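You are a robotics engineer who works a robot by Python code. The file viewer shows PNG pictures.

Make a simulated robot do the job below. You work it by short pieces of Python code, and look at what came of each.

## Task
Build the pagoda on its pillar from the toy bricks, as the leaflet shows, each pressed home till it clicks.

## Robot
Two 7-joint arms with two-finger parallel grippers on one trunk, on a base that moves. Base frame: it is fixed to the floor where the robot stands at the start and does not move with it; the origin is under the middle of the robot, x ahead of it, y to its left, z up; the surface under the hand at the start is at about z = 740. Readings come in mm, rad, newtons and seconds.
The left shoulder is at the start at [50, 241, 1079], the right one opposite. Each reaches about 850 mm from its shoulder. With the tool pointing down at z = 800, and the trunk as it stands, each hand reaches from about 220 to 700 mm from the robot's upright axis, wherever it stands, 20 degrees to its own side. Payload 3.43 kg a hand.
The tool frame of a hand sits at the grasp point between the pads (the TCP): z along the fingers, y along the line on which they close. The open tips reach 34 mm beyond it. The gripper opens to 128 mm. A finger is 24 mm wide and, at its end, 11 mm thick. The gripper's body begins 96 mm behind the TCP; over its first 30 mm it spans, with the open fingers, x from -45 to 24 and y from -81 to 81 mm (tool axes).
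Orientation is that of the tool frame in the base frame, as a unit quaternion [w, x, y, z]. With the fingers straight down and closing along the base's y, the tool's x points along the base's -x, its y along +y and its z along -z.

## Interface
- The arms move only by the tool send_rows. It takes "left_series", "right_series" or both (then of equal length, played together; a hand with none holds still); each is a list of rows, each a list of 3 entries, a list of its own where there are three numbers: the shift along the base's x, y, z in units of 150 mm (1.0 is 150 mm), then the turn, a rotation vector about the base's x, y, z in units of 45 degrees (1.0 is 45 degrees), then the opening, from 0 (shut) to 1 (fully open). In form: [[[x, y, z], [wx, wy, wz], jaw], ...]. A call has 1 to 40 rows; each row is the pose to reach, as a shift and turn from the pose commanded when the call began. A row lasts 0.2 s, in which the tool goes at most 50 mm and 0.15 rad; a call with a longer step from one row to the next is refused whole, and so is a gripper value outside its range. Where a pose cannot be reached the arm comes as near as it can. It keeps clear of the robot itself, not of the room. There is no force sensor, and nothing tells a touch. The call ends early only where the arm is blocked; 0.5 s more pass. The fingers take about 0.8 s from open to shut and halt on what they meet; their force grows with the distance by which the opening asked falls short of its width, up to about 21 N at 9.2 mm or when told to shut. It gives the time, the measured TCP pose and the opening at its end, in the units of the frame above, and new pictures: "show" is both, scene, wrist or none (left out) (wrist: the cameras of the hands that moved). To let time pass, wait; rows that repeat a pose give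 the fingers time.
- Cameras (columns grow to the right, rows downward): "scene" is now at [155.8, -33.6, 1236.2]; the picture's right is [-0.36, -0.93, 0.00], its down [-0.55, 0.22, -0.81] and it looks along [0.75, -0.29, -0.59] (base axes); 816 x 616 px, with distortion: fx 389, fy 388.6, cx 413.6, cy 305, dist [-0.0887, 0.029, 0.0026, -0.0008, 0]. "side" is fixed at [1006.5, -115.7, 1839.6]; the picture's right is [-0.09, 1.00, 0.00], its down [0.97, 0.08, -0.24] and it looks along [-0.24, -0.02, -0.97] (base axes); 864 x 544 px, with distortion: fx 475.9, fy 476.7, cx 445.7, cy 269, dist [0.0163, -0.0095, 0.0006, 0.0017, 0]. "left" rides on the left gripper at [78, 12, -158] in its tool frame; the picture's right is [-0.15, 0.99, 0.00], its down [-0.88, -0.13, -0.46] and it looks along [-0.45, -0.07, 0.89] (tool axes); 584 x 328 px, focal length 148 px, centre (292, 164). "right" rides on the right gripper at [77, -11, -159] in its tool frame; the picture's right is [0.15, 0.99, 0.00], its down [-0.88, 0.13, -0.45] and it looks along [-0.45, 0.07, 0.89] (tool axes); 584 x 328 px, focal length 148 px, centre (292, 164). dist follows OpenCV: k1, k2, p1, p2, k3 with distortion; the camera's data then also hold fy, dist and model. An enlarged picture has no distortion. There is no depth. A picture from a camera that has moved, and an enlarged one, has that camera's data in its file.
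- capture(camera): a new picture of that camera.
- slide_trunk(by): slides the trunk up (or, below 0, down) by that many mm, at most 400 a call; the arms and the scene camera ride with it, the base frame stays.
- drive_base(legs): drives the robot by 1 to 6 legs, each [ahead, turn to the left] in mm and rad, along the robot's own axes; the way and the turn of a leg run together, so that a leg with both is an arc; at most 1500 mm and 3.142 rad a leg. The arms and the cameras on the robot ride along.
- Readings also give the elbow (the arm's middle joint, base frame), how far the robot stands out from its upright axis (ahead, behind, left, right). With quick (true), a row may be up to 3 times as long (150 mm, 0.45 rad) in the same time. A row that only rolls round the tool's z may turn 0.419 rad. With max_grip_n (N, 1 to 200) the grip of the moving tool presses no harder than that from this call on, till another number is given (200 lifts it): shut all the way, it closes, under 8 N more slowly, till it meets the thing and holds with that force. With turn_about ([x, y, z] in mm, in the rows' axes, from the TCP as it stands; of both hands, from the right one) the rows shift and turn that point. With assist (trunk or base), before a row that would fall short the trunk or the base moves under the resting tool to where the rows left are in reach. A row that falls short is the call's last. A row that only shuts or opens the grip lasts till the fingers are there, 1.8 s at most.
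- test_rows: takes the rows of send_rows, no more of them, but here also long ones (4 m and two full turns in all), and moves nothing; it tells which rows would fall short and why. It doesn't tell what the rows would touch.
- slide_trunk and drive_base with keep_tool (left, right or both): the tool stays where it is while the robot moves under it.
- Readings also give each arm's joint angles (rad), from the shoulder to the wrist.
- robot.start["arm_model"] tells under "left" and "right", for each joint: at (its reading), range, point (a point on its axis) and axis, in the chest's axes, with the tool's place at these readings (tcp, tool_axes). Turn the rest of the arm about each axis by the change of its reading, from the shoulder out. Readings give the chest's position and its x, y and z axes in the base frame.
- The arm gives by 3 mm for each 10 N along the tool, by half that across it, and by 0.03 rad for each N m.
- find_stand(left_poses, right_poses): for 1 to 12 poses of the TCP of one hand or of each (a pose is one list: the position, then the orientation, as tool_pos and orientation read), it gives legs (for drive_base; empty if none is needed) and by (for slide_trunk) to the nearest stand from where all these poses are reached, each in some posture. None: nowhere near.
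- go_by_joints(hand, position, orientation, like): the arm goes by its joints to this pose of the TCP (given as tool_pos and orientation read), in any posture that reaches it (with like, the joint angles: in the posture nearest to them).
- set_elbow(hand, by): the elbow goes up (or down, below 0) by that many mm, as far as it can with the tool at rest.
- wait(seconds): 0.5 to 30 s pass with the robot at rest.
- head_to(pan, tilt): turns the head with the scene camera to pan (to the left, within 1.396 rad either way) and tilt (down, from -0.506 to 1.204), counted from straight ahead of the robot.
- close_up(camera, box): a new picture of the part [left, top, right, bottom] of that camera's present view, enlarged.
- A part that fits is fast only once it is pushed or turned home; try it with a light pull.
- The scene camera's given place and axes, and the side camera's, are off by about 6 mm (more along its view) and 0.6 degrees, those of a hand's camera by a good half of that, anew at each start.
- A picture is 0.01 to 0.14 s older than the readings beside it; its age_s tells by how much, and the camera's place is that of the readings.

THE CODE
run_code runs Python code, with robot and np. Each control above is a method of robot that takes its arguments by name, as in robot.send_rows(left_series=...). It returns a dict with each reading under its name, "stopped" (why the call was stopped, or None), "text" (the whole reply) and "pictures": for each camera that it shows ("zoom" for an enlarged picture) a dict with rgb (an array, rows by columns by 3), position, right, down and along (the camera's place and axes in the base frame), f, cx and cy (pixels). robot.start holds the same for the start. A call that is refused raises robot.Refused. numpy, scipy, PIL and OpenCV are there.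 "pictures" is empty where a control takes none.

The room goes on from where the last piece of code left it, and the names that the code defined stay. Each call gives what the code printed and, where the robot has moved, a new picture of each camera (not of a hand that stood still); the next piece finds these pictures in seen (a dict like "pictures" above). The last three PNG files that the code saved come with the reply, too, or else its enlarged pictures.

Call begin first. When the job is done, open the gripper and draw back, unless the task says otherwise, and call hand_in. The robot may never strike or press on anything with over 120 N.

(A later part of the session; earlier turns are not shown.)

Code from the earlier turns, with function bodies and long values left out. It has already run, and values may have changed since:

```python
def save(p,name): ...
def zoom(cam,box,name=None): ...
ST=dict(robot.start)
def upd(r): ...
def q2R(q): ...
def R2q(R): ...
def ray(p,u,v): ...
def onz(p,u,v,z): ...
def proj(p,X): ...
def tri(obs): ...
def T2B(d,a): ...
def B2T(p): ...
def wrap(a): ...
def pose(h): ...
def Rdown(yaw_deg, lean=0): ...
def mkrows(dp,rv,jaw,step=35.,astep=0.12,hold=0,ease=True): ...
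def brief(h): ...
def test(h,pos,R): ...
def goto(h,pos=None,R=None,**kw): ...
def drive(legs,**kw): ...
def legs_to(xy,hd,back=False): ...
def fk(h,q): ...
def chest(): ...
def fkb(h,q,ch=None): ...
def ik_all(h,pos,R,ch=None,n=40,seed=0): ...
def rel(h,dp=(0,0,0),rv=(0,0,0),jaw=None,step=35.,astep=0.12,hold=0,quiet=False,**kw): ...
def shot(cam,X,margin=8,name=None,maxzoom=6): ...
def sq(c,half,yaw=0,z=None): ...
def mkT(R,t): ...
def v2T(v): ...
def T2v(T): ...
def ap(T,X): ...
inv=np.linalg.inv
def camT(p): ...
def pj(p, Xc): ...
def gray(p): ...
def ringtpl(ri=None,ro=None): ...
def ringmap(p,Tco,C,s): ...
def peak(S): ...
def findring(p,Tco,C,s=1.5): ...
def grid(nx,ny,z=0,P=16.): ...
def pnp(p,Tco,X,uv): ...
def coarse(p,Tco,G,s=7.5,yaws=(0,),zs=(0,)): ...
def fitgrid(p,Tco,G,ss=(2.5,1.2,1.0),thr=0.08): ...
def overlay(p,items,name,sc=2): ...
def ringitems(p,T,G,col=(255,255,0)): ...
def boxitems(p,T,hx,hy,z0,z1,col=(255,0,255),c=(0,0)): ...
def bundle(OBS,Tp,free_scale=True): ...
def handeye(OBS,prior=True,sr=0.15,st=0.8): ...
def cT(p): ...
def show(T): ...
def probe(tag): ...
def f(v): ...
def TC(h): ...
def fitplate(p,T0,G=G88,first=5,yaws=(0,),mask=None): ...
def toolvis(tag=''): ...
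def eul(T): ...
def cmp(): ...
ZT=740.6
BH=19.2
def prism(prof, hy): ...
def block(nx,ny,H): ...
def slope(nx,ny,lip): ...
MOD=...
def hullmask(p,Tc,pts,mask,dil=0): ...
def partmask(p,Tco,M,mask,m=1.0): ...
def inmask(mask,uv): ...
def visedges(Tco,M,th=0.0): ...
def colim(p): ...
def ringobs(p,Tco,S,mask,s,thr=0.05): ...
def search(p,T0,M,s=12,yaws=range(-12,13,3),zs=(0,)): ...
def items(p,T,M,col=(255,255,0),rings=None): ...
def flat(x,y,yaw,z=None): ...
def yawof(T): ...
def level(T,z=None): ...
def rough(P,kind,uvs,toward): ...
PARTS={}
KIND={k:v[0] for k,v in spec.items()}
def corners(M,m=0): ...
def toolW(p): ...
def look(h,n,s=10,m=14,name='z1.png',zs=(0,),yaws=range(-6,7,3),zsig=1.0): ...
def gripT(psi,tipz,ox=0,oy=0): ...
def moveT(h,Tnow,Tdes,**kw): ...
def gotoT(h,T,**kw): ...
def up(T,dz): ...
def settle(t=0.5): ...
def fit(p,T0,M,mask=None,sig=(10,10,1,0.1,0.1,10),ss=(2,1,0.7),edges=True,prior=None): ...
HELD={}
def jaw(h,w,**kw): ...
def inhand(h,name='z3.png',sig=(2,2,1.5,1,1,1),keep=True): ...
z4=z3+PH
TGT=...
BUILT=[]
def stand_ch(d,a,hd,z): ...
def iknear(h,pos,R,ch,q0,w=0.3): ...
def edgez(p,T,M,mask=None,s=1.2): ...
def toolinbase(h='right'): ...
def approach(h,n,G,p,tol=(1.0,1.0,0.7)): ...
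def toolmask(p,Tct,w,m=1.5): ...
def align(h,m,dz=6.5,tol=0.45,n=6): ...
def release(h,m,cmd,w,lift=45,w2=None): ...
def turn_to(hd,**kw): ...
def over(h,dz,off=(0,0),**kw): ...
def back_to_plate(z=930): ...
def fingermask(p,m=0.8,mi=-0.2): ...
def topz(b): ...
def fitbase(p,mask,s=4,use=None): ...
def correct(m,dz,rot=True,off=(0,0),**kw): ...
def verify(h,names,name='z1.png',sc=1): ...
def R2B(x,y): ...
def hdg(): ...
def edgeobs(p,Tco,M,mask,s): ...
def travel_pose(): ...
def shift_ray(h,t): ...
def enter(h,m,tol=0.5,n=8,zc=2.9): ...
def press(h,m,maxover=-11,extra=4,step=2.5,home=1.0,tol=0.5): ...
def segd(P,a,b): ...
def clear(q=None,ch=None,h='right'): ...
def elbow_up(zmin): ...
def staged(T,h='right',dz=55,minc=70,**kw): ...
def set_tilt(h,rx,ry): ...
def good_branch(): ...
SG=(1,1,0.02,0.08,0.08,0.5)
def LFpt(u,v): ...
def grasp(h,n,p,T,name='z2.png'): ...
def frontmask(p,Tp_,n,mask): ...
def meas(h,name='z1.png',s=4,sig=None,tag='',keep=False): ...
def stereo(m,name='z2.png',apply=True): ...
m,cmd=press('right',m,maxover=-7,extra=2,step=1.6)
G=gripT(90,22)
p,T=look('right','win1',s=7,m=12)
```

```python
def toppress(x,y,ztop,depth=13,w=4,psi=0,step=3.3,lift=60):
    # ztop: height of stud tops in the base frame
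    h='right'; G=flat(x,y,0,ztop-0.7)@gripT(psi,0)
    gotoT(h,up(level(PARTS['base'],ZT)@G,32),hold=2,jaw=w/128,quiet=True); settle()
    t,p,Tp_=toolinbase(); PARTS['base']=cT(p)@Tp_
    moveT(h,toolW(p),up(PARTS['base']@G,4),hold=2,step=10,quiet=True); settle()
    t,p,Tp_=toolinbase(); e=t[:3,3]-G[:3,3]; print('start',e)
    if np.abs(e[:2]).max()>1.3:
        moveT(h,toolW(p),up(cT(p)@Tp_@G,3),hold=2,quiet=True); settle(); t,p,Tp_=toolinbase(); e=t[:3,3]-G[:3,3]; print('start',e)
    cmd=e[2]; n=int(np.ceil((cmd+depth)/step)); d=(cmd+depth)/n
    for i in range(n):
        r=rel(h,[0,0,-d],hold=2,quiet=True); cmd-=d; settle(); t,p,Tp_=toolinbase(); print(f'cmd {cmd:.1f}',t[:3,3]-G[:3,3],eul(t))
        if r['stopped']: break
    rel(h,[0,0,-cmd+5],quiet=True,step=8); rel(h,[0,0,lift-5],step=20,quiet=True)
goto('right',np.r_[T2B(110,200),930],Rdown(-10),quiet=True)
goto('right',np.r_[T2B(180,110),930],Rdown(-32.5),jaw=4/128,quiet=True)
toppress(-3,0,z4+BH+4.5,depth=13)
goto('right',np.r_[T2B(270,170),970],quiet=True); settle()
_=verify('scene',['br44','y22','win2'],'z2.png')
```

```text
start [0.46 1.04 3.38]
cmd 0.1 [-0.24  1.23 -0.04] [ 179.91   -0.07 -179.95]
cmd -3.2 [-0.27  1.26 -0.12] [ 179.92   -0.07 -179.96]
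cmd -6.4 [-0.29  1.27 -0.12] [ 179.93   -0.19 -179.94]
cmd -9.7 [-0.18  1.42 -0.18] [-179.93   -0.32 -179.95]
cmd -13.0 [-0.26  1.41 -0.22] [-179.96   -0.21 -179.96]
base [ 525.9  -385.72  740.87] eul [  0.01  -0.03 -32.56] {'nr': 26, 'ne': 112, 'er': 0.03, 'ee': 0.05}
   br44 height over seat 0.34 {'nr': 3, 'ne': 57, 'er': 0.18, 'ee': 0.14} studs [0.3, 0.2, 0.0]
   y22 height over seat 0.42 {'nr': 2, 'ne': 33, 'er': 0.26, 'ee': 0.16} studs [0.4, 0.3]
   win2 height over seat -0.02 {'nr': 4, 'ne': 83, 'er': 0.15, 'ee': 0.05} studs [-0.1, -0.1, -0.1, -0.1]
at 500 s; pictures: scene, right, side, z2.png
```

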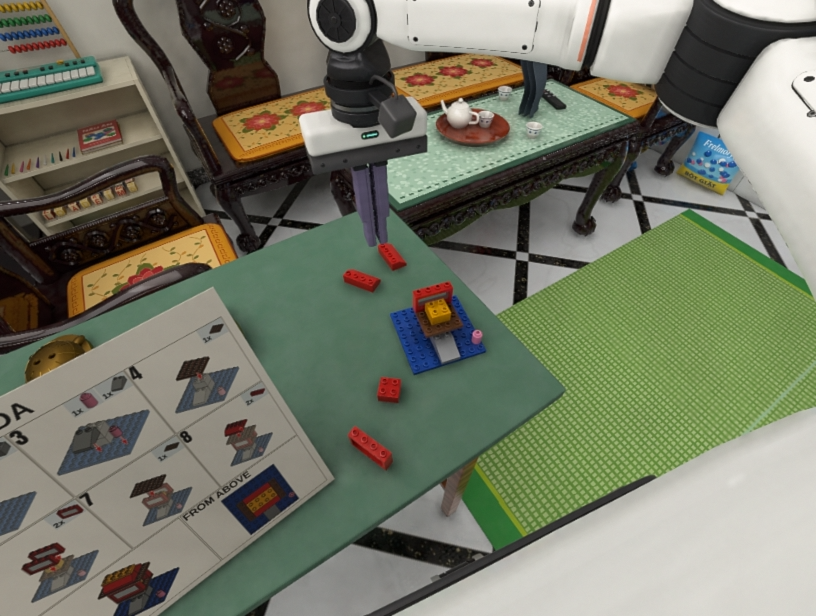

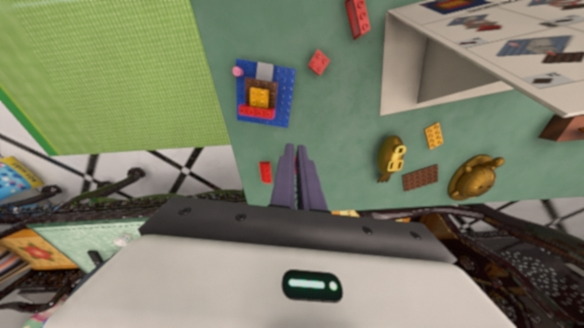

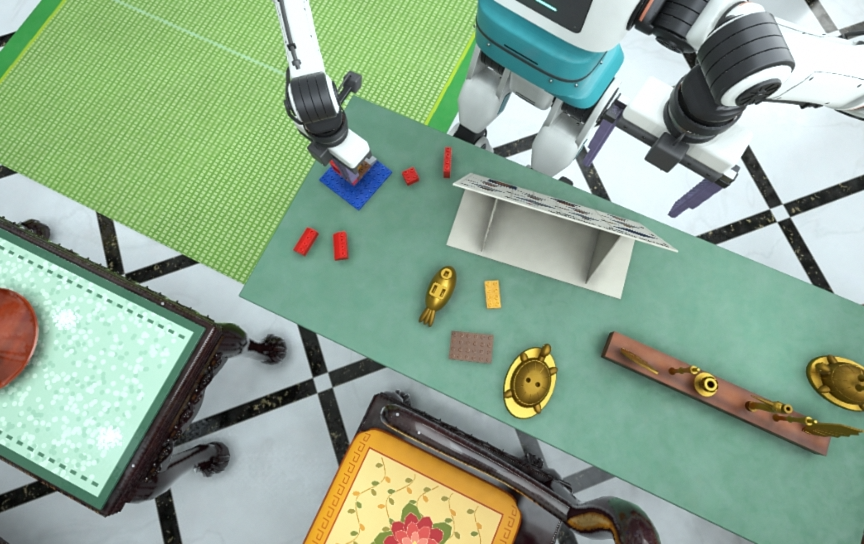

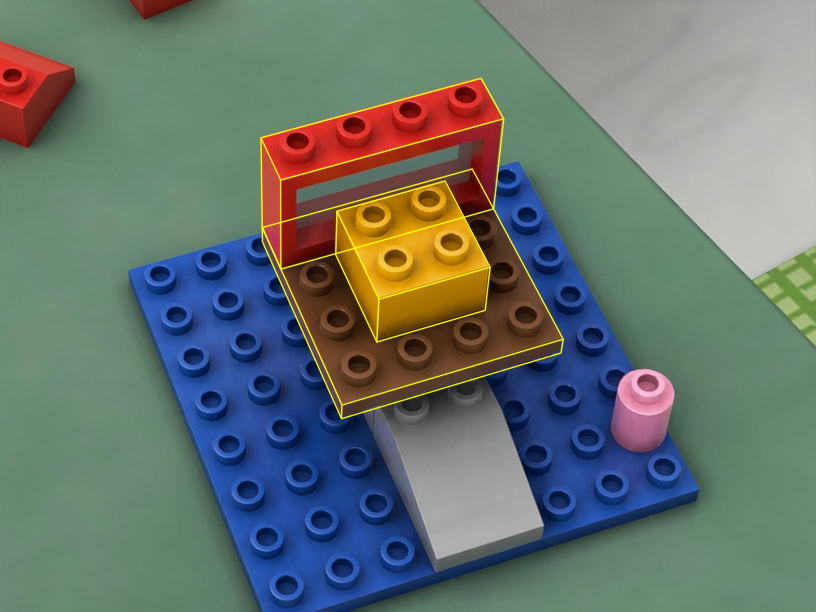

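```python
G=gripT(90,16)
goto('right',np.r_[T2B(110,200),940],Rdown(2),jaw=36/128,quiet=True)
r=gotoT('right',up(PARTS['win1']@G,55),hold=2); settle(); print(clear())
p,T=look('right','win1',s=5,m=12)
p,T=approach('right','win1',G,p,tol=(1.5,0.7,1.5)); print(clear())
grasp('right','win1',p,T)
rel('right',[0,0,15],step=8); rel('right',[0,0,35],step=15); settle()
q,T1=inhand('right',sig=(1,1,0.3,1,1,0.5))
```

```text
right p=[ 475.4 -165.9  845.1] yaw=2.75 zaxis=[ 0.13 -0.46] w=35.9 elbow=[344.7, -421.1, 1157.4] chestz=1151.3 stop=None
{'upper': 374, 'fore': 128, 'wrist': 83, 'body': 70, 'cam': 174, 'fing': 31}
win1 [ 478.04 -164.77  740.59] eul [  0.11  -0.11 -87.33] {'nr': 4, 'ne': 50, 'er': 0.07, 'ee': 0.08}
win1 [ 479.34 -164.09  741.39] eul [  0.15  -0.11 -87.28] {'nr': 4, 'ne': 50, 'er': 0.05, 'ee': 0.07}
  grip err (tool axes) [ -1.09   0.82 -12.56] eul [-0.35 -0.   -0.07]
win1 [ 479.01 -165.49  741.  ] eul [  0.17  -0.13 -87.42] {'nr': 4, 'ne': 50, 'er': 0.06, 'ee': 0.08}
  grip err (tool axes) [-0.33  1.25  1.63] eul [ 0.07 -0.2  -0.02]
win1 [ 479.51 -163.81  740.54] eul [  0.16  -0.12 -87.43] {'nr': 4, 'ne': 50, 'er': 0.05, 'ee': 0.08}
  grip err (tool axes) [-0.56  0.11 -0.38] eul [ 0.43  0.22 -0.03]
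{'upper': 352, 'fore': 97, 'wrist': 53, 'body': 37, 'cam': 144, 'fing': -1}
width 14.5 None
in tool [ 0.4   0.57 50.3 ] eul [-179.9    -0.52  -90.32] {'nr': 2, 'ne': 33, 'er': 0.19, 'ee': 0.09} w 14.5
right p=[ 481.1 -162.9  805.7] yaw=2.75 zaxis=[-0.1  -0.46] w=14.5 elbow=[351.1, -417.5, 1140.0] chestz=1151.5 stop=None
right p=[ 480.3 -164.3  839.7] yaw=2.75 zaxis=[-0.1  -0.46] w=14.5 elbow=[350.7, -421.7, 1157.9] chestz=1151.5 stop=None
in tool [ 0.2   0.35 50.17] eul [-179.41   -0.33  -90.5 ] {'nr': 2, 'ne': 34, 'er': 0.21, 'ee': 0.04} w 14.5
at 513 s; pictures: scene, right, side, z1.png, z2.png, z3.png
```

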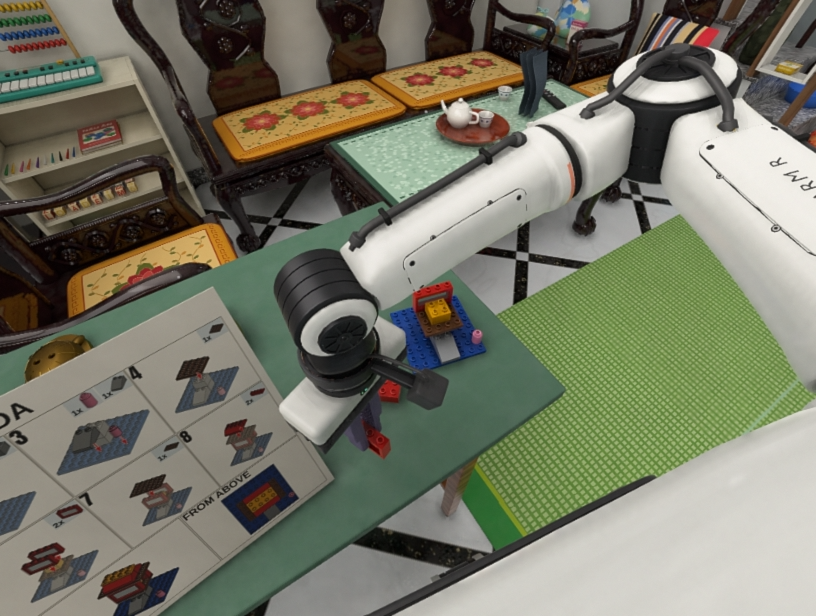

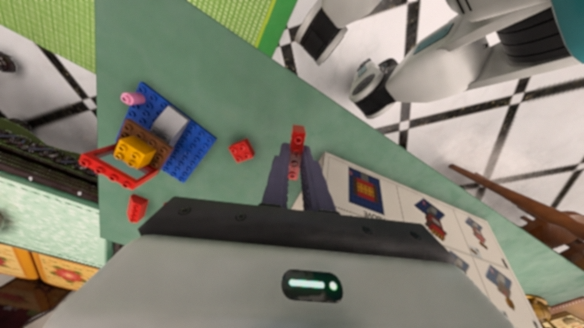

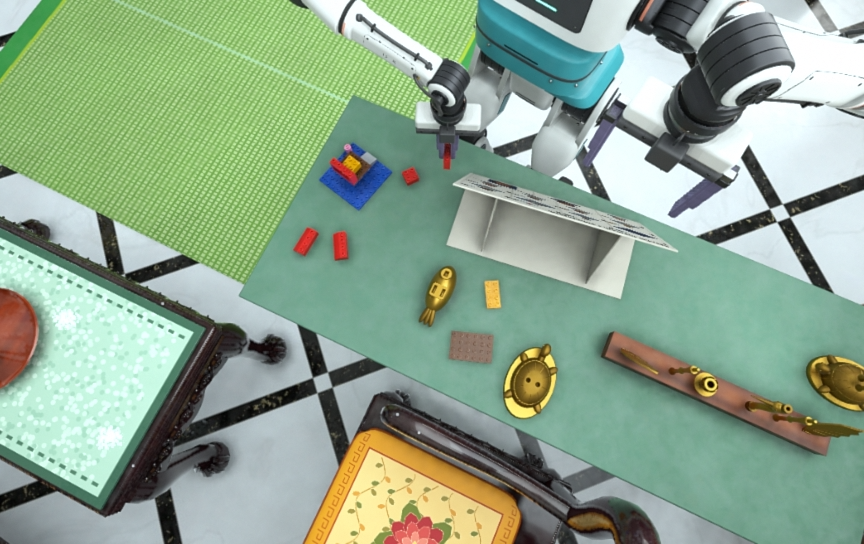

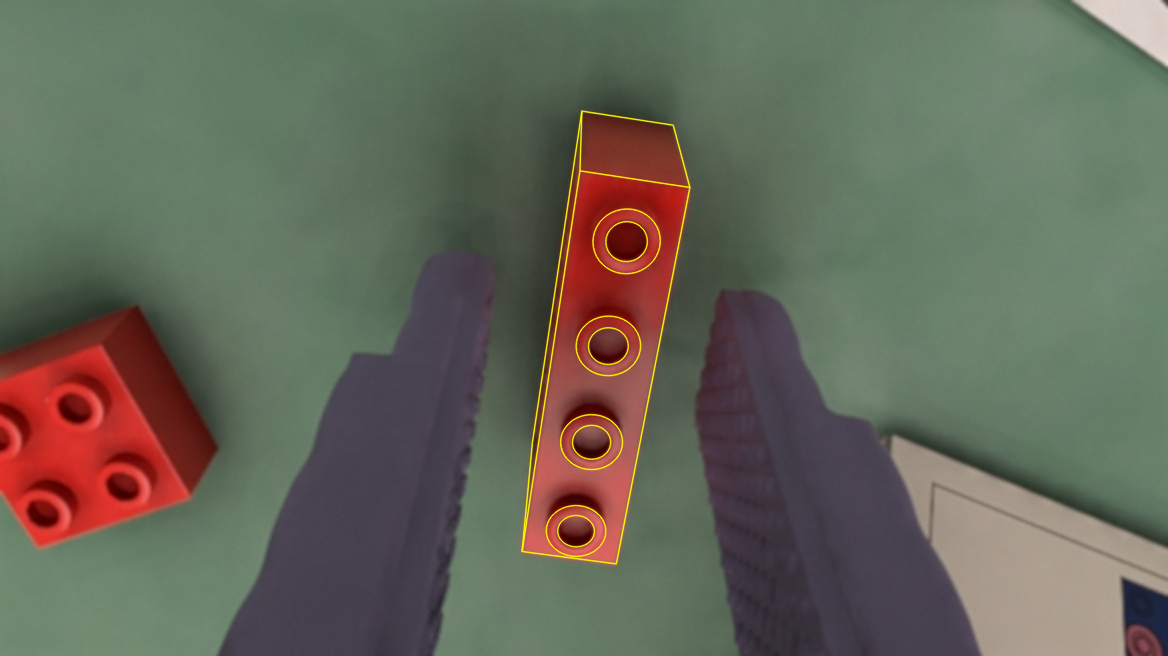

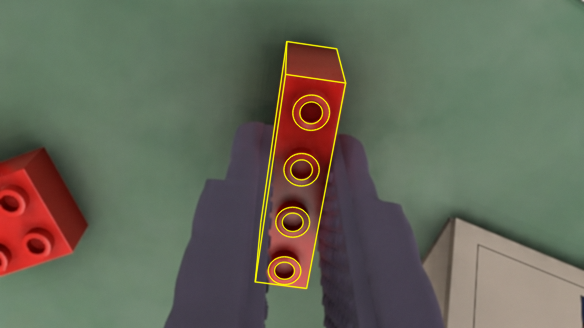

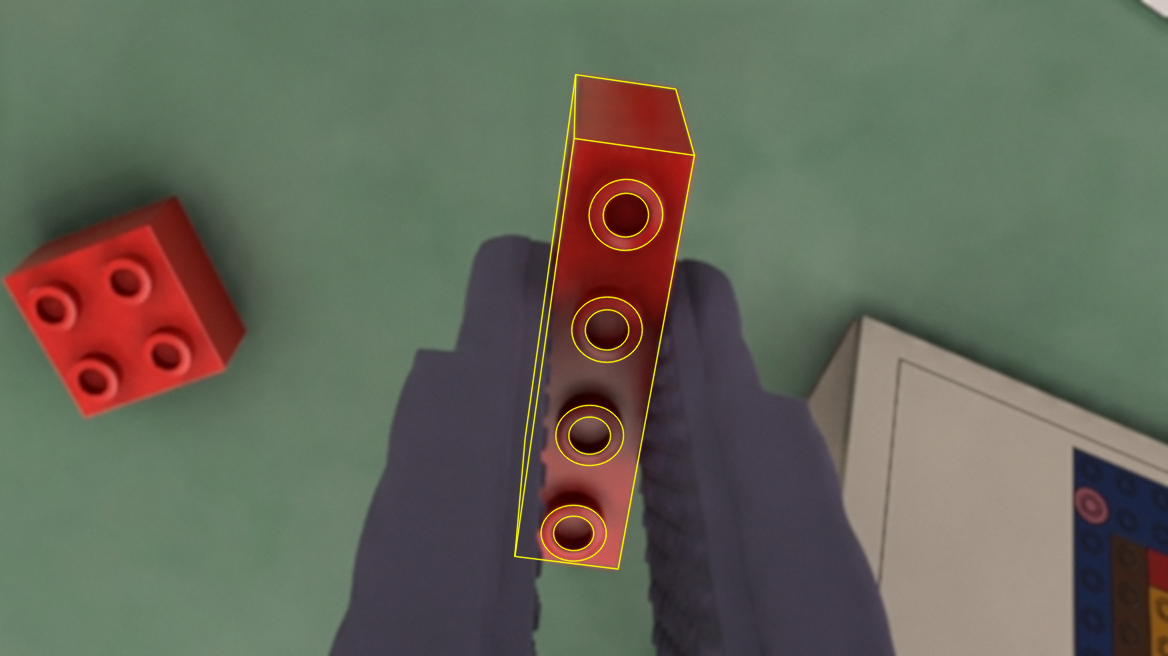

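```python
rel('right',[0,0,40],quiet=True)
Wd=flat(*T2B(68,140),-19.4)
Tt=Wd@inv(TC('right')@HELD['right']['T'])
goto('right',np.r_[T2B(68,190),885],quiet=True)
gotoT('right',up(Tt,80)); gotoT('right',up(Tt,8),hold=2); settle()
p=shot('right',ap(Wd,corners(MOD['win'],10))); Wn=cT(p)@HELD['right']['T']; print(show(Wn))
moveT('right',toolW(p),up(level(Wn,ZT),-1.2)@inv(Wn)@toolW(p),hold=2,step=3); settle()
jaw('right',20); jaw('right',36); rel('right',[0,0,45],step=12); HELD.pop('right')
PARTS['win1']=level(Wn,ZT)
G=gripT(0,9)
gotoT('right',up(PARTS['win1']@G,70),jaw=88/128); gotoT('right',up(PARTS['win1']@G,45),hold=2); settle()
p,T=look('right','win1',s=6,m=12); print('tool in part',show(inv(PARTS['win1'])@toolW(p)),ST['right_joint angles'])
```

```text
right p=[ 413.4 -308.4  871.4] yaw=70.05 zaxis=[-0.05 -0.73] w=14.5 elbow=[191.1, -499.5, 1177.4] chestz=1148.0 stop=None
right p=[ 409.5 -311.9  798.2] yaw=69.89 zaxis=[ 0.3  -0.63] w=14.5 elbow=[200.6, -495.6, 1143.4] chestz=1151.4 stop=None
[ 407.65 -313.75  748.07] eul [  0.01  -0.15 -19.62]
right p=[ 409.6 -308.8  791.4] yaw=69.80 zaxis=[ 0.36 -0.31] w=14.5 elbow=[202.0, -494.9, 1140.6] chestz=1151.4 stop=None
width 19.5 None
width 35.8 None
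right p=[ 409.3 -308.4  835.9] yaw=69.80 zaxis=[ 0.36 -0.31] w=35.8 elbow=[194.6, -500.2, 1158.5] chestz=1151.3 stop=None
right p=[ 407.6 -314.4  852.4] yaw=-19.45 zaxis=[-0.21  0.15] w=87.8 elbow=[183.5, -504.8, 1155.6] chestz=1157.4 stop=None
right p=[ 409.1 -314.9  828.8] yaw=-19.45 zaxis=[-0.07  0.25] w=87.8 elbow=[185.9, -501.4, 1145.2] chestz=1157.4 stop=None
win1 [ 409.55 -313.11  740.19] eul [ -0.02  -0.24 -20.02] {'nr': 4, 'ne': 85, 'er': 0.1, 'ee': 0.03}
tool in part [-0.44 -3.56 89.74] eul [ 179.85   -0.38 -179.51] [1.532, 0.956, -1.868, 2.197, 1.36, -1.319, 1.094]
at 529 s; pictures: scene, right, side, z1.png
```

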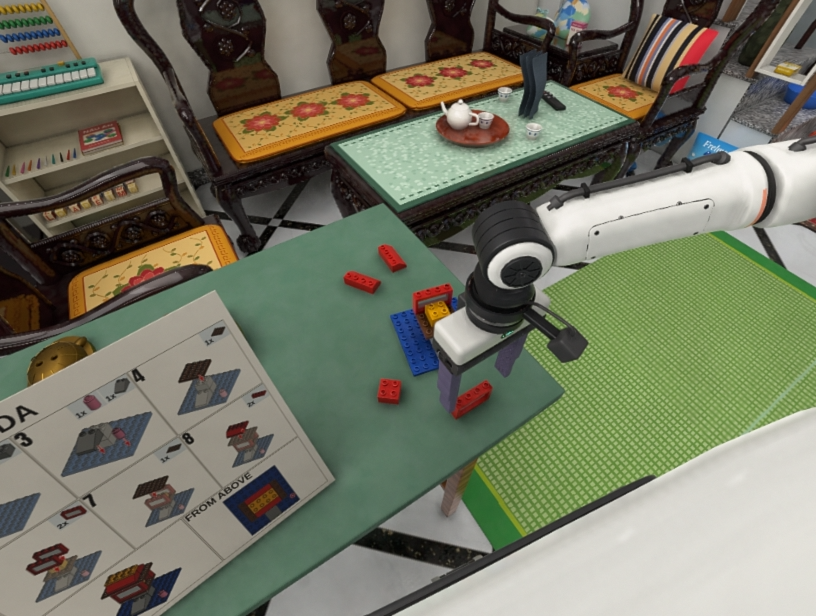

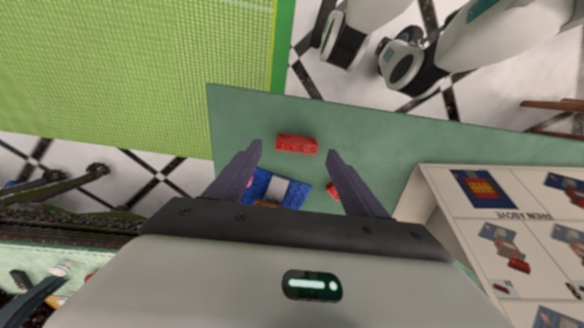

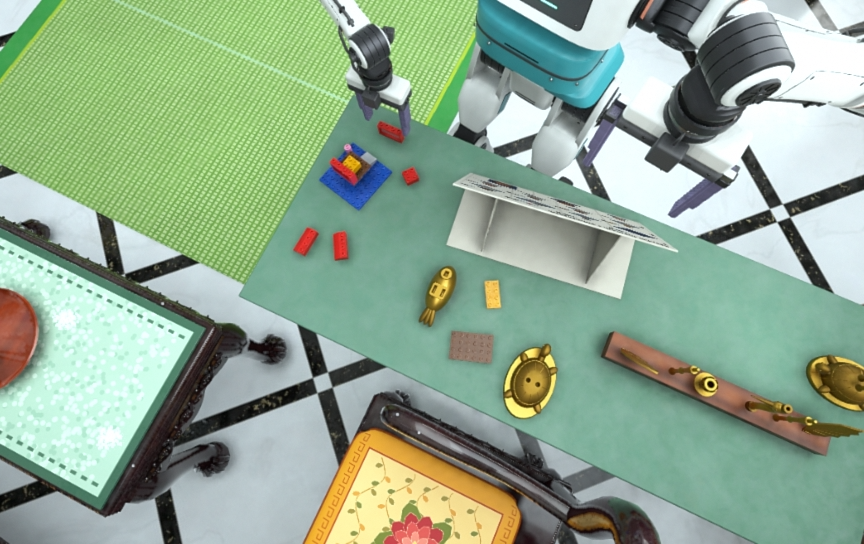

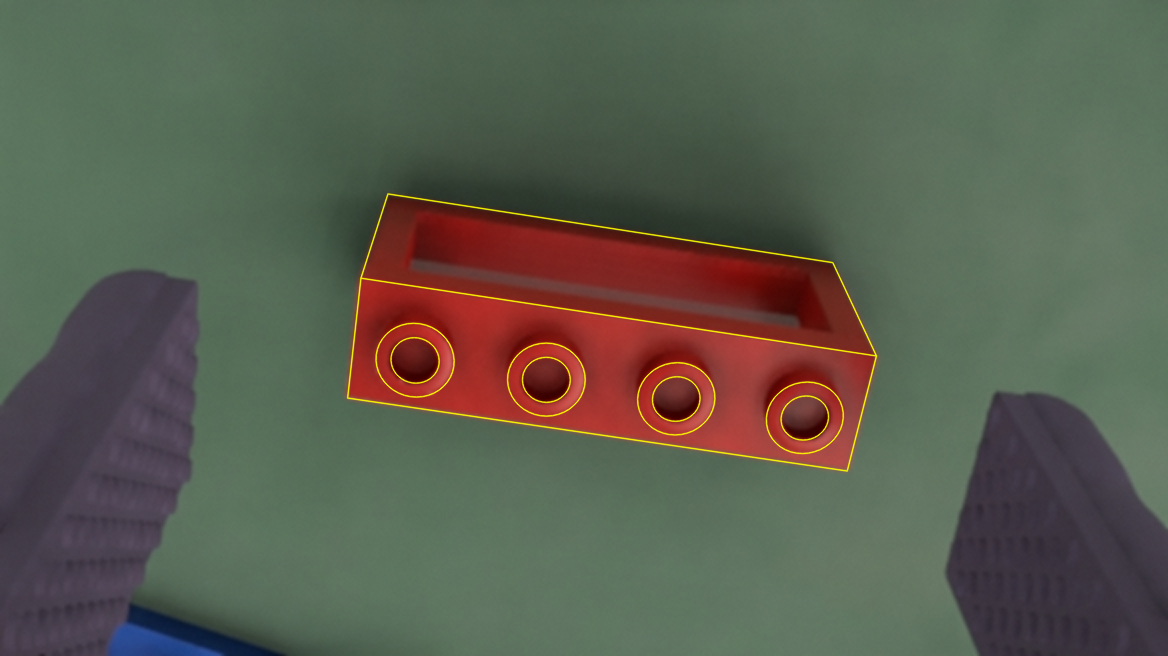

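```python
p,T=approach('right','win1',G,p,tol=(1.0,1.0,1.2))
grasp('right','win1',p,T,name=None)
rel('right',[0,0,20],step=10); rel('right',[0,0,110],step=25); settle()
q,T1=inhand('right',name=None,sig=(1,1,0.3,0.05,0.05,0.5))
over('right',70,off=(-7,0)); over('right',32,off=(-7,0),hold=2); settle()
m=meas('right',s=7); m=stereo(m)
```

```text
win1 [ 410.13 -312.28  740.66] eul [ -0.08  -0.27 -19.9 ] {'nr': 4, 'ne': 100, 'er': 0.09, 'ee': 0.05}
  grip err (tool axes) [  2.79   1.   -12.17] eul [-0.15 -0.25  0.07]
win1 [ 409.8  -311.3   740.45] eul [ -0.04  -0.27 -19.9 ] {'nr': 4, 'ne': 100, 'er': 0.06, 'ee': 0.07}
  grip err (tool axes) [-0.75  0.19  2.07] eul [0.26 0.02 0.11]
win1 [ 408.89 -311.09  741.06] eul [  0.01  -0.24 -19.78] {'nr': 4, 'ne': 100, 'er': 0.06, 'ee': 0.06}
  grip err (tool axes) [-0.73  0.11 -0.05] eul [0.23 0.04 0.12]
width 63.0 None
in tool [ 0.64  0.11 43.58] eul [179.75  -0.05 179.89] {'nr': 3, 'ne': 62, 'er': 0.1, 'ee': 0.07} w 63.0
right p=[ 410.6 -312.4  802.9] yaw=-19.81 zaxis=[0.28 0.3 ] w=63.0 elbow=[192.9, -497.1, 1134.1] chestz=1153.5 stop=None
right p=[ 411.1 -311.4  913.8] yaw=-19.81 zaxis=[0.28 0.3 ] w=63.0 elbow=[180.3, -502.4, 1180.5] chestz=1158.8 stop=None
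in tool [ 0.38  0.13 43.95] eul [179.76   0.03 179.91] {'nr': 3, 'ne': 61, 'er': 0.13, 'ee': 0.07} w 63.0
right p=[ 500.8 -369.7  903.8] yaw=-32.52 zaxis=[-0.11  0.03] w=63.0 elbow=[228.0, -488.0, 1172.3] chestz=1162.1 stop=None
right p=[ 499.2 -368.1  868.2] yaw=-33.10 zaxis=[0.36 0.01] w=63.0 elbow=[226.9, -489.0, 1159.0] chestz=1162.1 stop=None
 ERR [-10.66  -0.37  33.24] deg [ 0.   -0.21 -0.36] | slip [ 0.18 -0.04 -0.  ] | base [ 525.87 -386.93  741.43] -32.5 tcpz 868.3 w 63.0 [3, 60, 0.08, 0.08] [15, 158, 0.04, 0.08]
stereo: along ray -1.95 miss 0.09 angle 23.0 ERR [-11.5   -0.53  34.99] {'nr': 2, 'ne': 31, 'er': 0.05, 'ee': 0.08} {'nr': 27, 'ne': 238, 'er': 0.05, 'ee': 0.06}
at 541 s; pictures: scene, right, side, z1.png, z2.png
```

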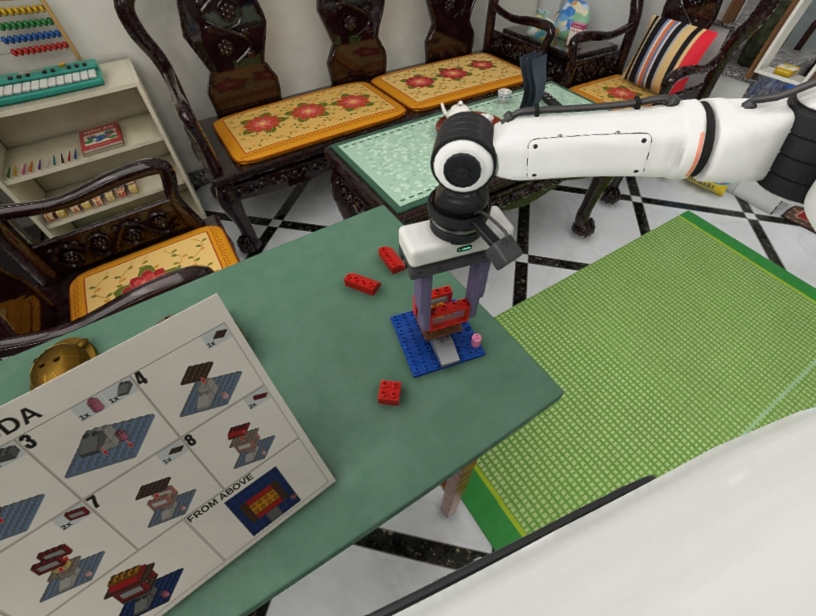

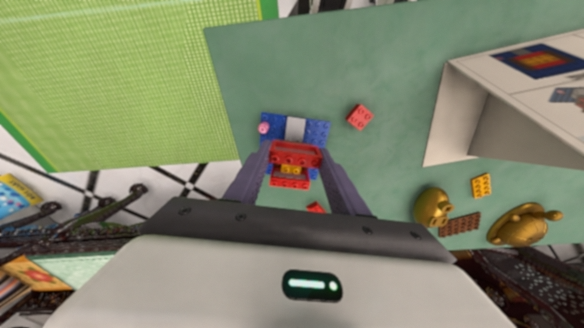

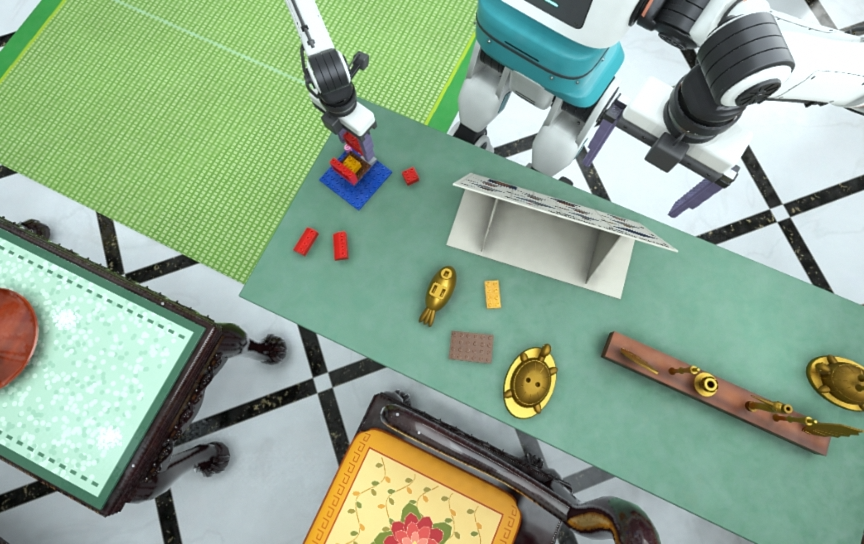

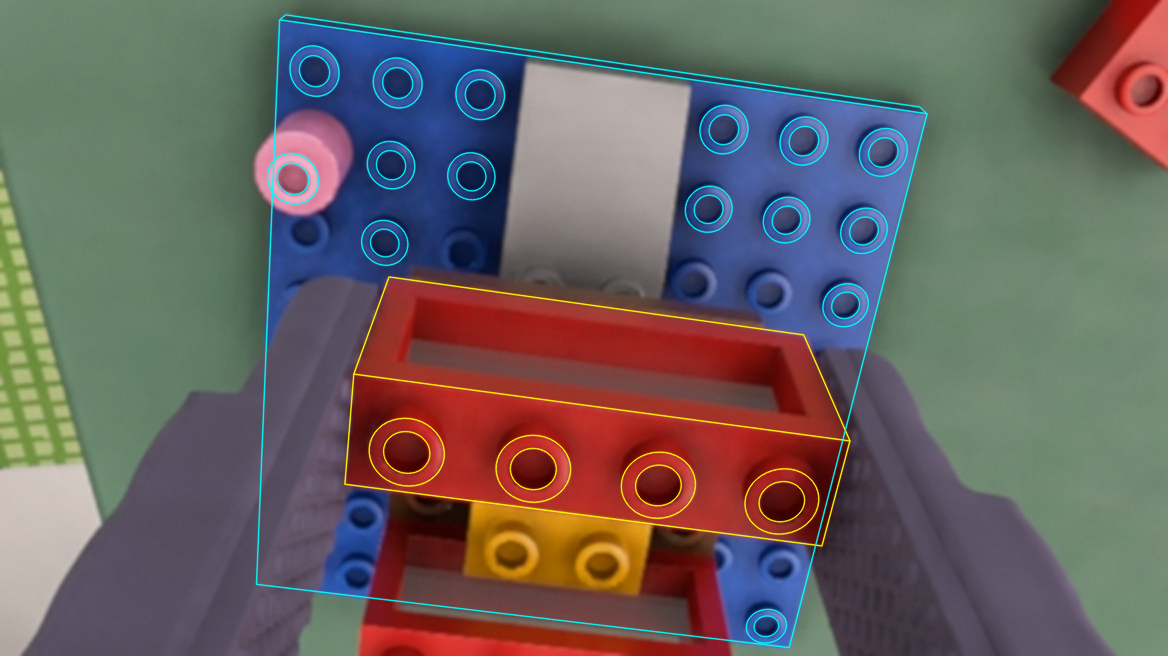

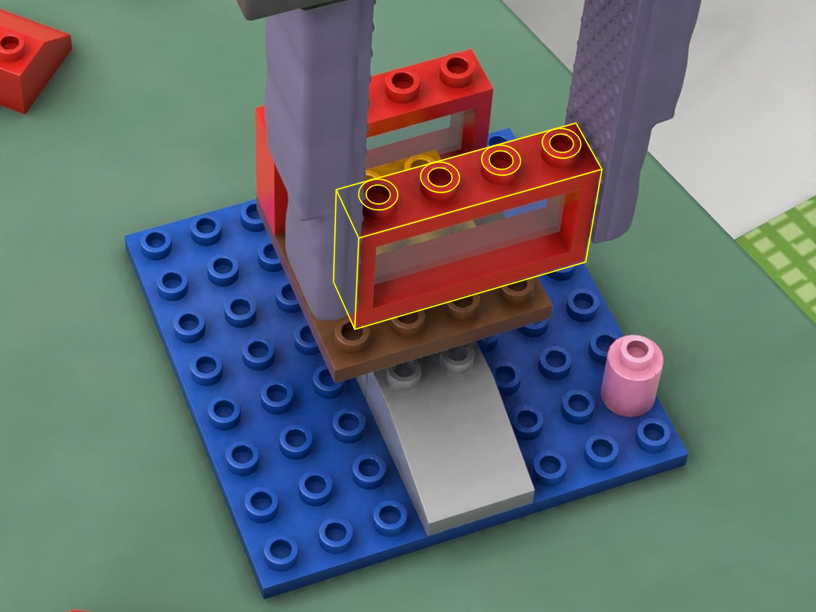

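```python
correct(m,26,off=(-4.5,0)); m=meas('right',name=None)
correct(m,10,off=(-2.5,0)); m=meas('right',name=None); m=stereo(m,name=None)
m=align('right',m)
m,cmd=press('right',m,maxover=-8,extra=1.2,step=1.6,home=0.7)
print(cmd)
if cmd is not None and m['E'][2,3]<0.7:
    release('right',m,cmd,80,lift=60)
    goto('right',np.r_[T2B(270,170),975],quiet=True); settle()
    _=verify('scene',['br44','win2','win1'],'z2.png')
```

```text
ERR [-2.58  0.62 26.  ] deg [ 0.06 -0.2   0.09] | slip [-0.2   0.12  0.  ] | base [ 524.7  -386.02  740.92] -32.61 tcpz 860.3 w 63.0 [3, 58, 0.17, 0.09] [14, 210, 0.05, 0.14]
 ERR [-3.58 -0.87 10.39] deg [0.18 0.21 0.18] | slip [-0.19  0.07  0.  ] | base [ 525.17 -386.18  741.38] -32.58 tcpz 843.9 w 63.0 [3, 58, 0.17, 0.1] [13, 154, 0.05, 0.11]
stereo: along ray 0.05 miss 0.12 angle 23.0 ERR [-3.56 -0.86 10.34] {'nr': 2, 'ne': 31, 'er': 0.06, 'ee': 0.1} {'nr': 24, 'ne': 210, 'er': 0.04, 'ee': 0.07}
 ERR [-0.09  0.61  6.3 ] deg [0.28 0.15 0.15] | slip [ 0.01 -0.03  0.  ] | base [ 524.91 -386.39  741.16] -32.58 tcpz 839.2 w 63.0 [3, 58, 0.14, 0.06] [15, 183, 0.04, 0.13]
 ERR [-0.41 -0.4   6.27] deg [0.22 0.13 0.15] | slip [ 0.01 -0.02  0.  ] | base [ 525.16 -387.21  741.88] -32.61 tcpz 839.7 w 63.0 [3, 58, 0.14, 0.06] [15, 164, 0.05, 0.13]
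entry ERR [-0.14 -0.14  4.06] deg [0.2  0.06 0.08] | slip [-0.03 -0.07  0.  ] | base [ 527.38 -386.26  741.45] -32.6 tcpz 837.5 w 63.0 [3, 59, 0.15, 0.06] [14, 169, 0.05, 0.13]
cmd 1.3 ERR [-0.17 -0.14  3.76] deg [ 0.21 -0.01  0.05] | slip [-0.04 -0.02  0.  ] | base [ 527.15 -385.2   741.35] -32.57 tcpz 837.2 w 63.0 [3, 58, 0.17, 0.07] [15, 170, 0.04, 0.11]
cmd -0.3 ERR [-0.17 -0.14  3.48] deg [-0.04  0.16 -0.  ] | slip [-0.04 -0.05  0.  ] | base [ 526.15 -385.57  741.85] -32.44 tcpz 838.2 w 63.0 [3, 58, 0.15, 0.06] [15, 171, 0.05, 0.14]
cmd -1.9 ERR [-0.14 -0.06  3.3 ] deg [-0.22  0.22 -0.07] | slip [-0.07 -0.05  0.  ] | base [ 526.36 -385.18  740.56] -32.47 tcpz 837.9 w 63.0 [3, 58, 0.19, 0.08] [15, 174, 0.04, 0.14]
cmd -3.5 ERR [-0.1  -0.11  1.57] deg [-0.1   0.12  0.03] | slip [-0.1  -0.04  0.  ] | base [ 526.11 -385.    741.41] -32.47 tcpz 835.8 w 63.0 [3, 58, 0.17, 0.12] [13, 168, 0.04, 0.12]
cmd -5.1 ERR [-0.17 -0.08  1.17] deg [-0.2   0.2  -0.03] | slip [-0.06 -0.05  0.  ] | base [ 526.27 -384.91  741.44] -32.46 tcpz 835.4 w 63.0 [3, 58, 0.15, 0.1] [13, 170, 0.04, 0.13]
cmd -6.7 ERR [-0.2  -0.12  0.42] deg [-0.14  0.03 -0.04] | slip [-0.02 -0.04  0.  ] | base [ 526.26 -385.49  741.03] -32.48 tcpz 834.1 w 63.0 [3, 58, 0.15, 0.07] [13, 166, 0.05, 0.1]
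cmd -7.9 ERR [-0.22 -0.11  0.4 ] deg [-0.13 -0.   -0.07] | slip [-0.02 -0.04  0.  ] | base [ 526.29 -385.43  741.05] -32.48 tcpz 834.0 w 63.0 [3, 58, 0.15, 0.06] [13, 165, 0.04, 0.08]
-7.900000000000001
width 79.8 None
base [ 526.24 -383.97  740.95] eul [  0.01  -0.03 -32.37] {'nr': 24, 'ne': 104, 'er': 0.03, 'ee': 0.05}
   br44 height over seat -6.01 {'nr': 0, 'ne': 40, 'er': None, 'ee': 0.04} studs []
   win2 height over seat -0.31 {'nr': 4, 'ne': 83, 'er': 0.04, 'ee': 0.04} studs [-0.3, -0.4, -0.4, -0.4]
   win1 height over seat 0.32 {'nr': 4, 'ne': 84, 'er': 0.15, 'ee': 0.07} studs [0.3, 0.3, 0.1, 0.1]
at 561 s; pictures: scene, right, side, z1.png, z2.png
```

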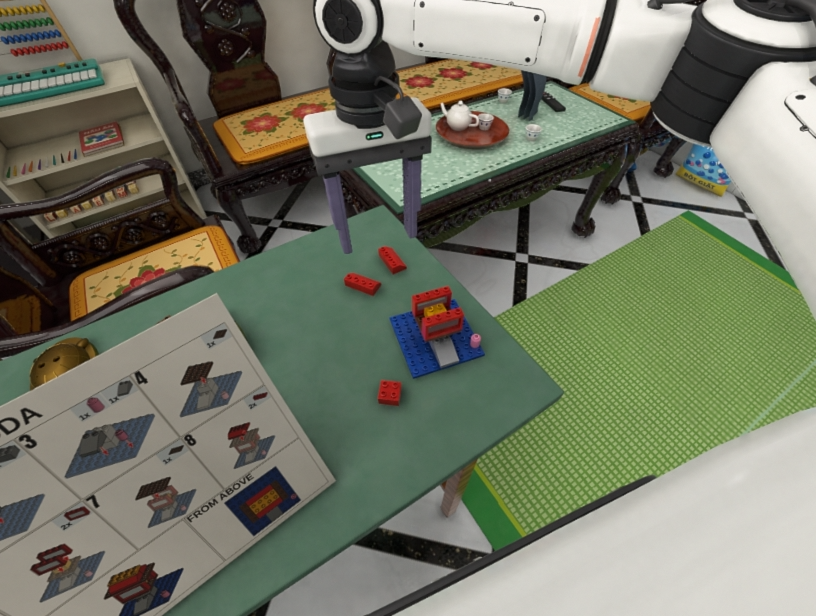

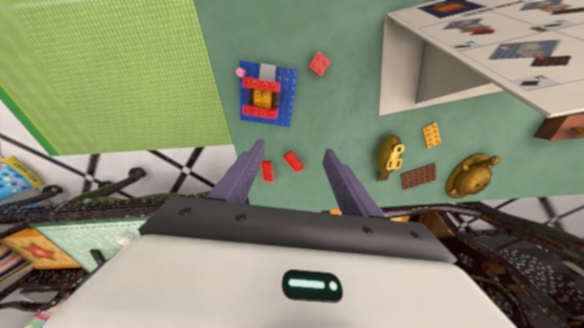

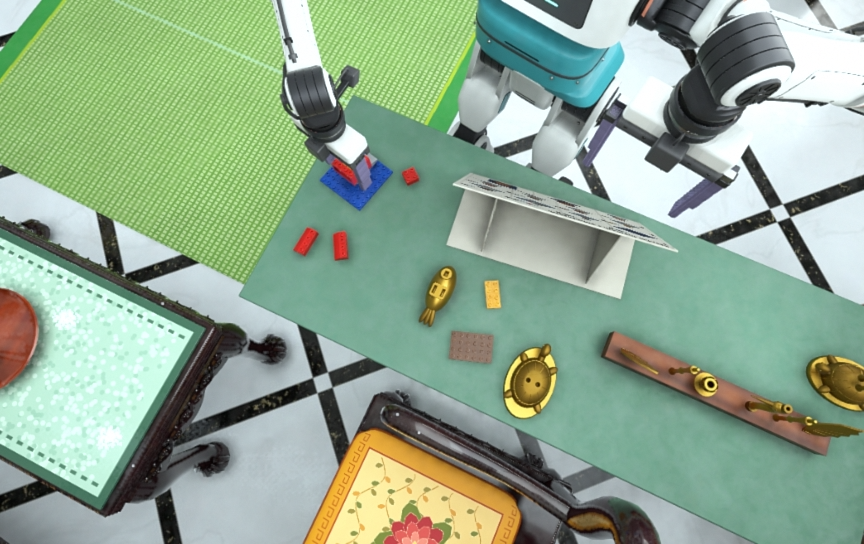

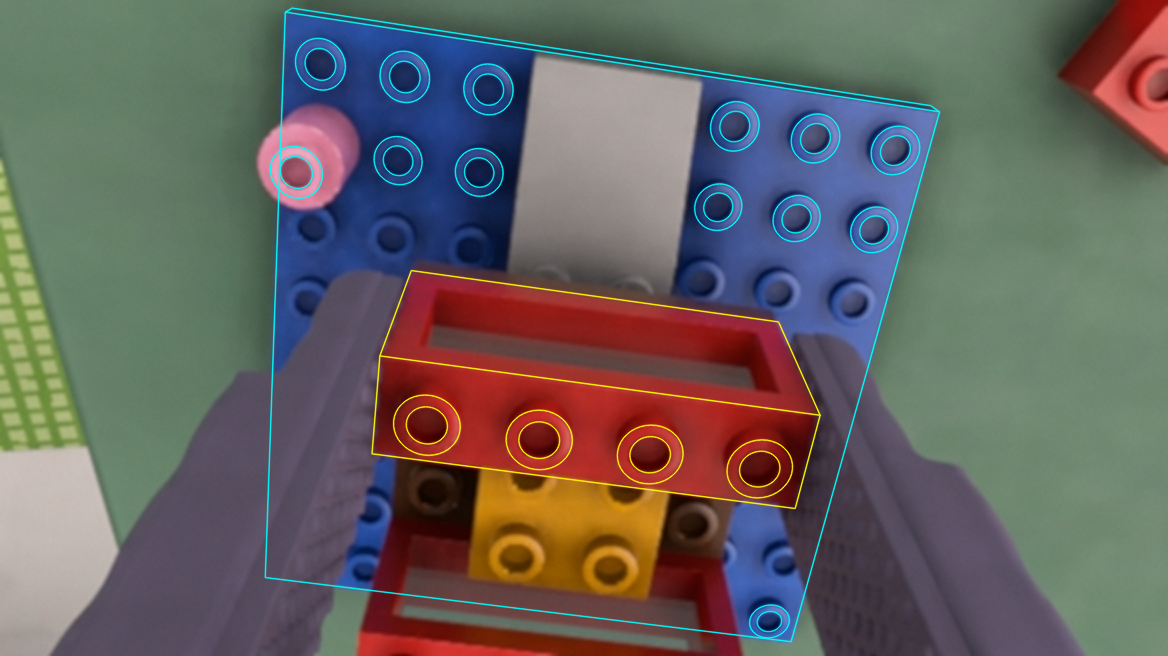

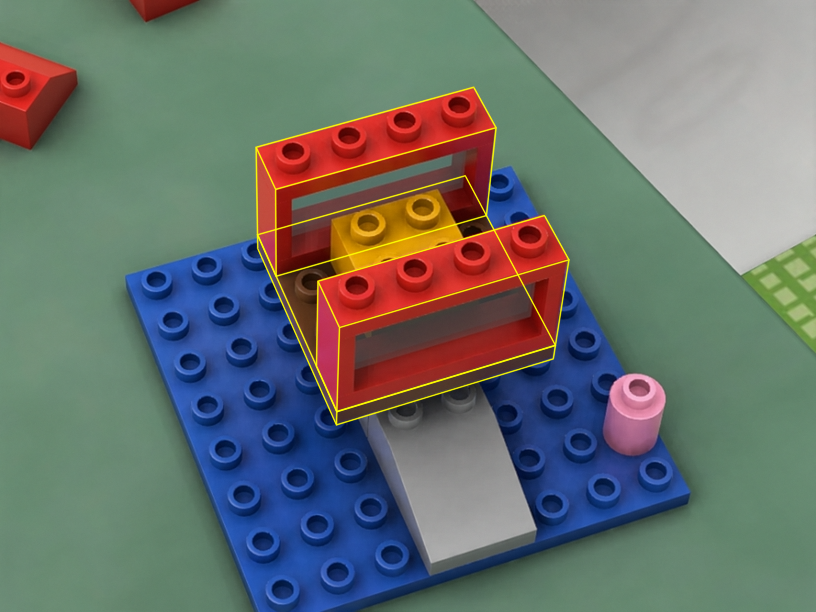

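```python
def studs3d(names,views):
    out={}
    for n in names:
        M=MOD[KIND[n]]; D_=[]
        for C in M['S']:
            A=np.zeros((3,3));b=np.zeros(3);k=0
            for p,Tp_ in views:
                o=findring(p,Tp_@TGT[n],C,2.0)
                if not o or o[1]<0.05: continue
                Tc=inv(Tp_); d=Tc[:3,:3]@np.array([(o[0][0]-p['cx'])/p['f'],(o[0][1]-p['cy'])/p['f'],1]); d/=np.linalg.norm(d)
                Mx=np.eye(3)-np.outer(d,d); A+=Mx; b+=Mx@Tc[:3,3]; k+=1
            if k>=2: D_.append(np.linalg.solve(A,b)-ap(TGT[n],C))
        D_=np.array(D_); out[n]=D_; print(n,'mean',D_.mean(0),'z each',D_[:,2])
    return out
def baseview(h):
    pts=np.vstack([ap(PARTS['base'],corners(MOD['base']))]+[ap(PARTS['base']@TGT[n],corners(MOD[KIND[n]])) for n in BUILT])
    p=shot(h,pts,margin=1); P,R=pose('right')
    fm=fingermask(p,mi=1.2) if h=='right' else toolmask(p,inv(cT(p))@mkT(R,P),ST['right_width'],4)
    Tp_,ip,RX=fitbase(p,fm,5 if h=='right' else 7,use=['base']); print(h,ip); return p,Tp_
V=[baseview('scene')]
gotoT('right',level(PARTS['base'],ZT)@gripT(0,130,ox=70),jaw=1,hold=2,quiet=True); settle(); V.append(baseview('right'))
gotoT('right',level(PARTS['base'],ZT)@gripT(90,130,oy=10),jaw=1,hold=2,quiet=True); settle(); V.append(baseview('right'))
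o=studs3d(['win1','win2'],V); save(V[1][0],'z1.png'); save(V[2][0],'z2.png')
```

```text
scene {'nr': 24, 'ne': 104, 'er': 0.03, 'ee': 0.05}
right {'nr': 25, 'ne': 163, 'er': 0.07, 'ee': 0.1}
right {'nr': 25, 'ne': 93, 'er': 0.03, 'ee': 0.04}
win1 mean [ 0.26  0.11 -0.17] z each [-0.17 -0.09 -0.2  -0.23]
win2 mean [-0.32  0.14 -0.11] z each [-0.09 -0.08 -0.12 -0.16]
at 567 s; pictures: scene, right, side, z1.png, z2.png
```

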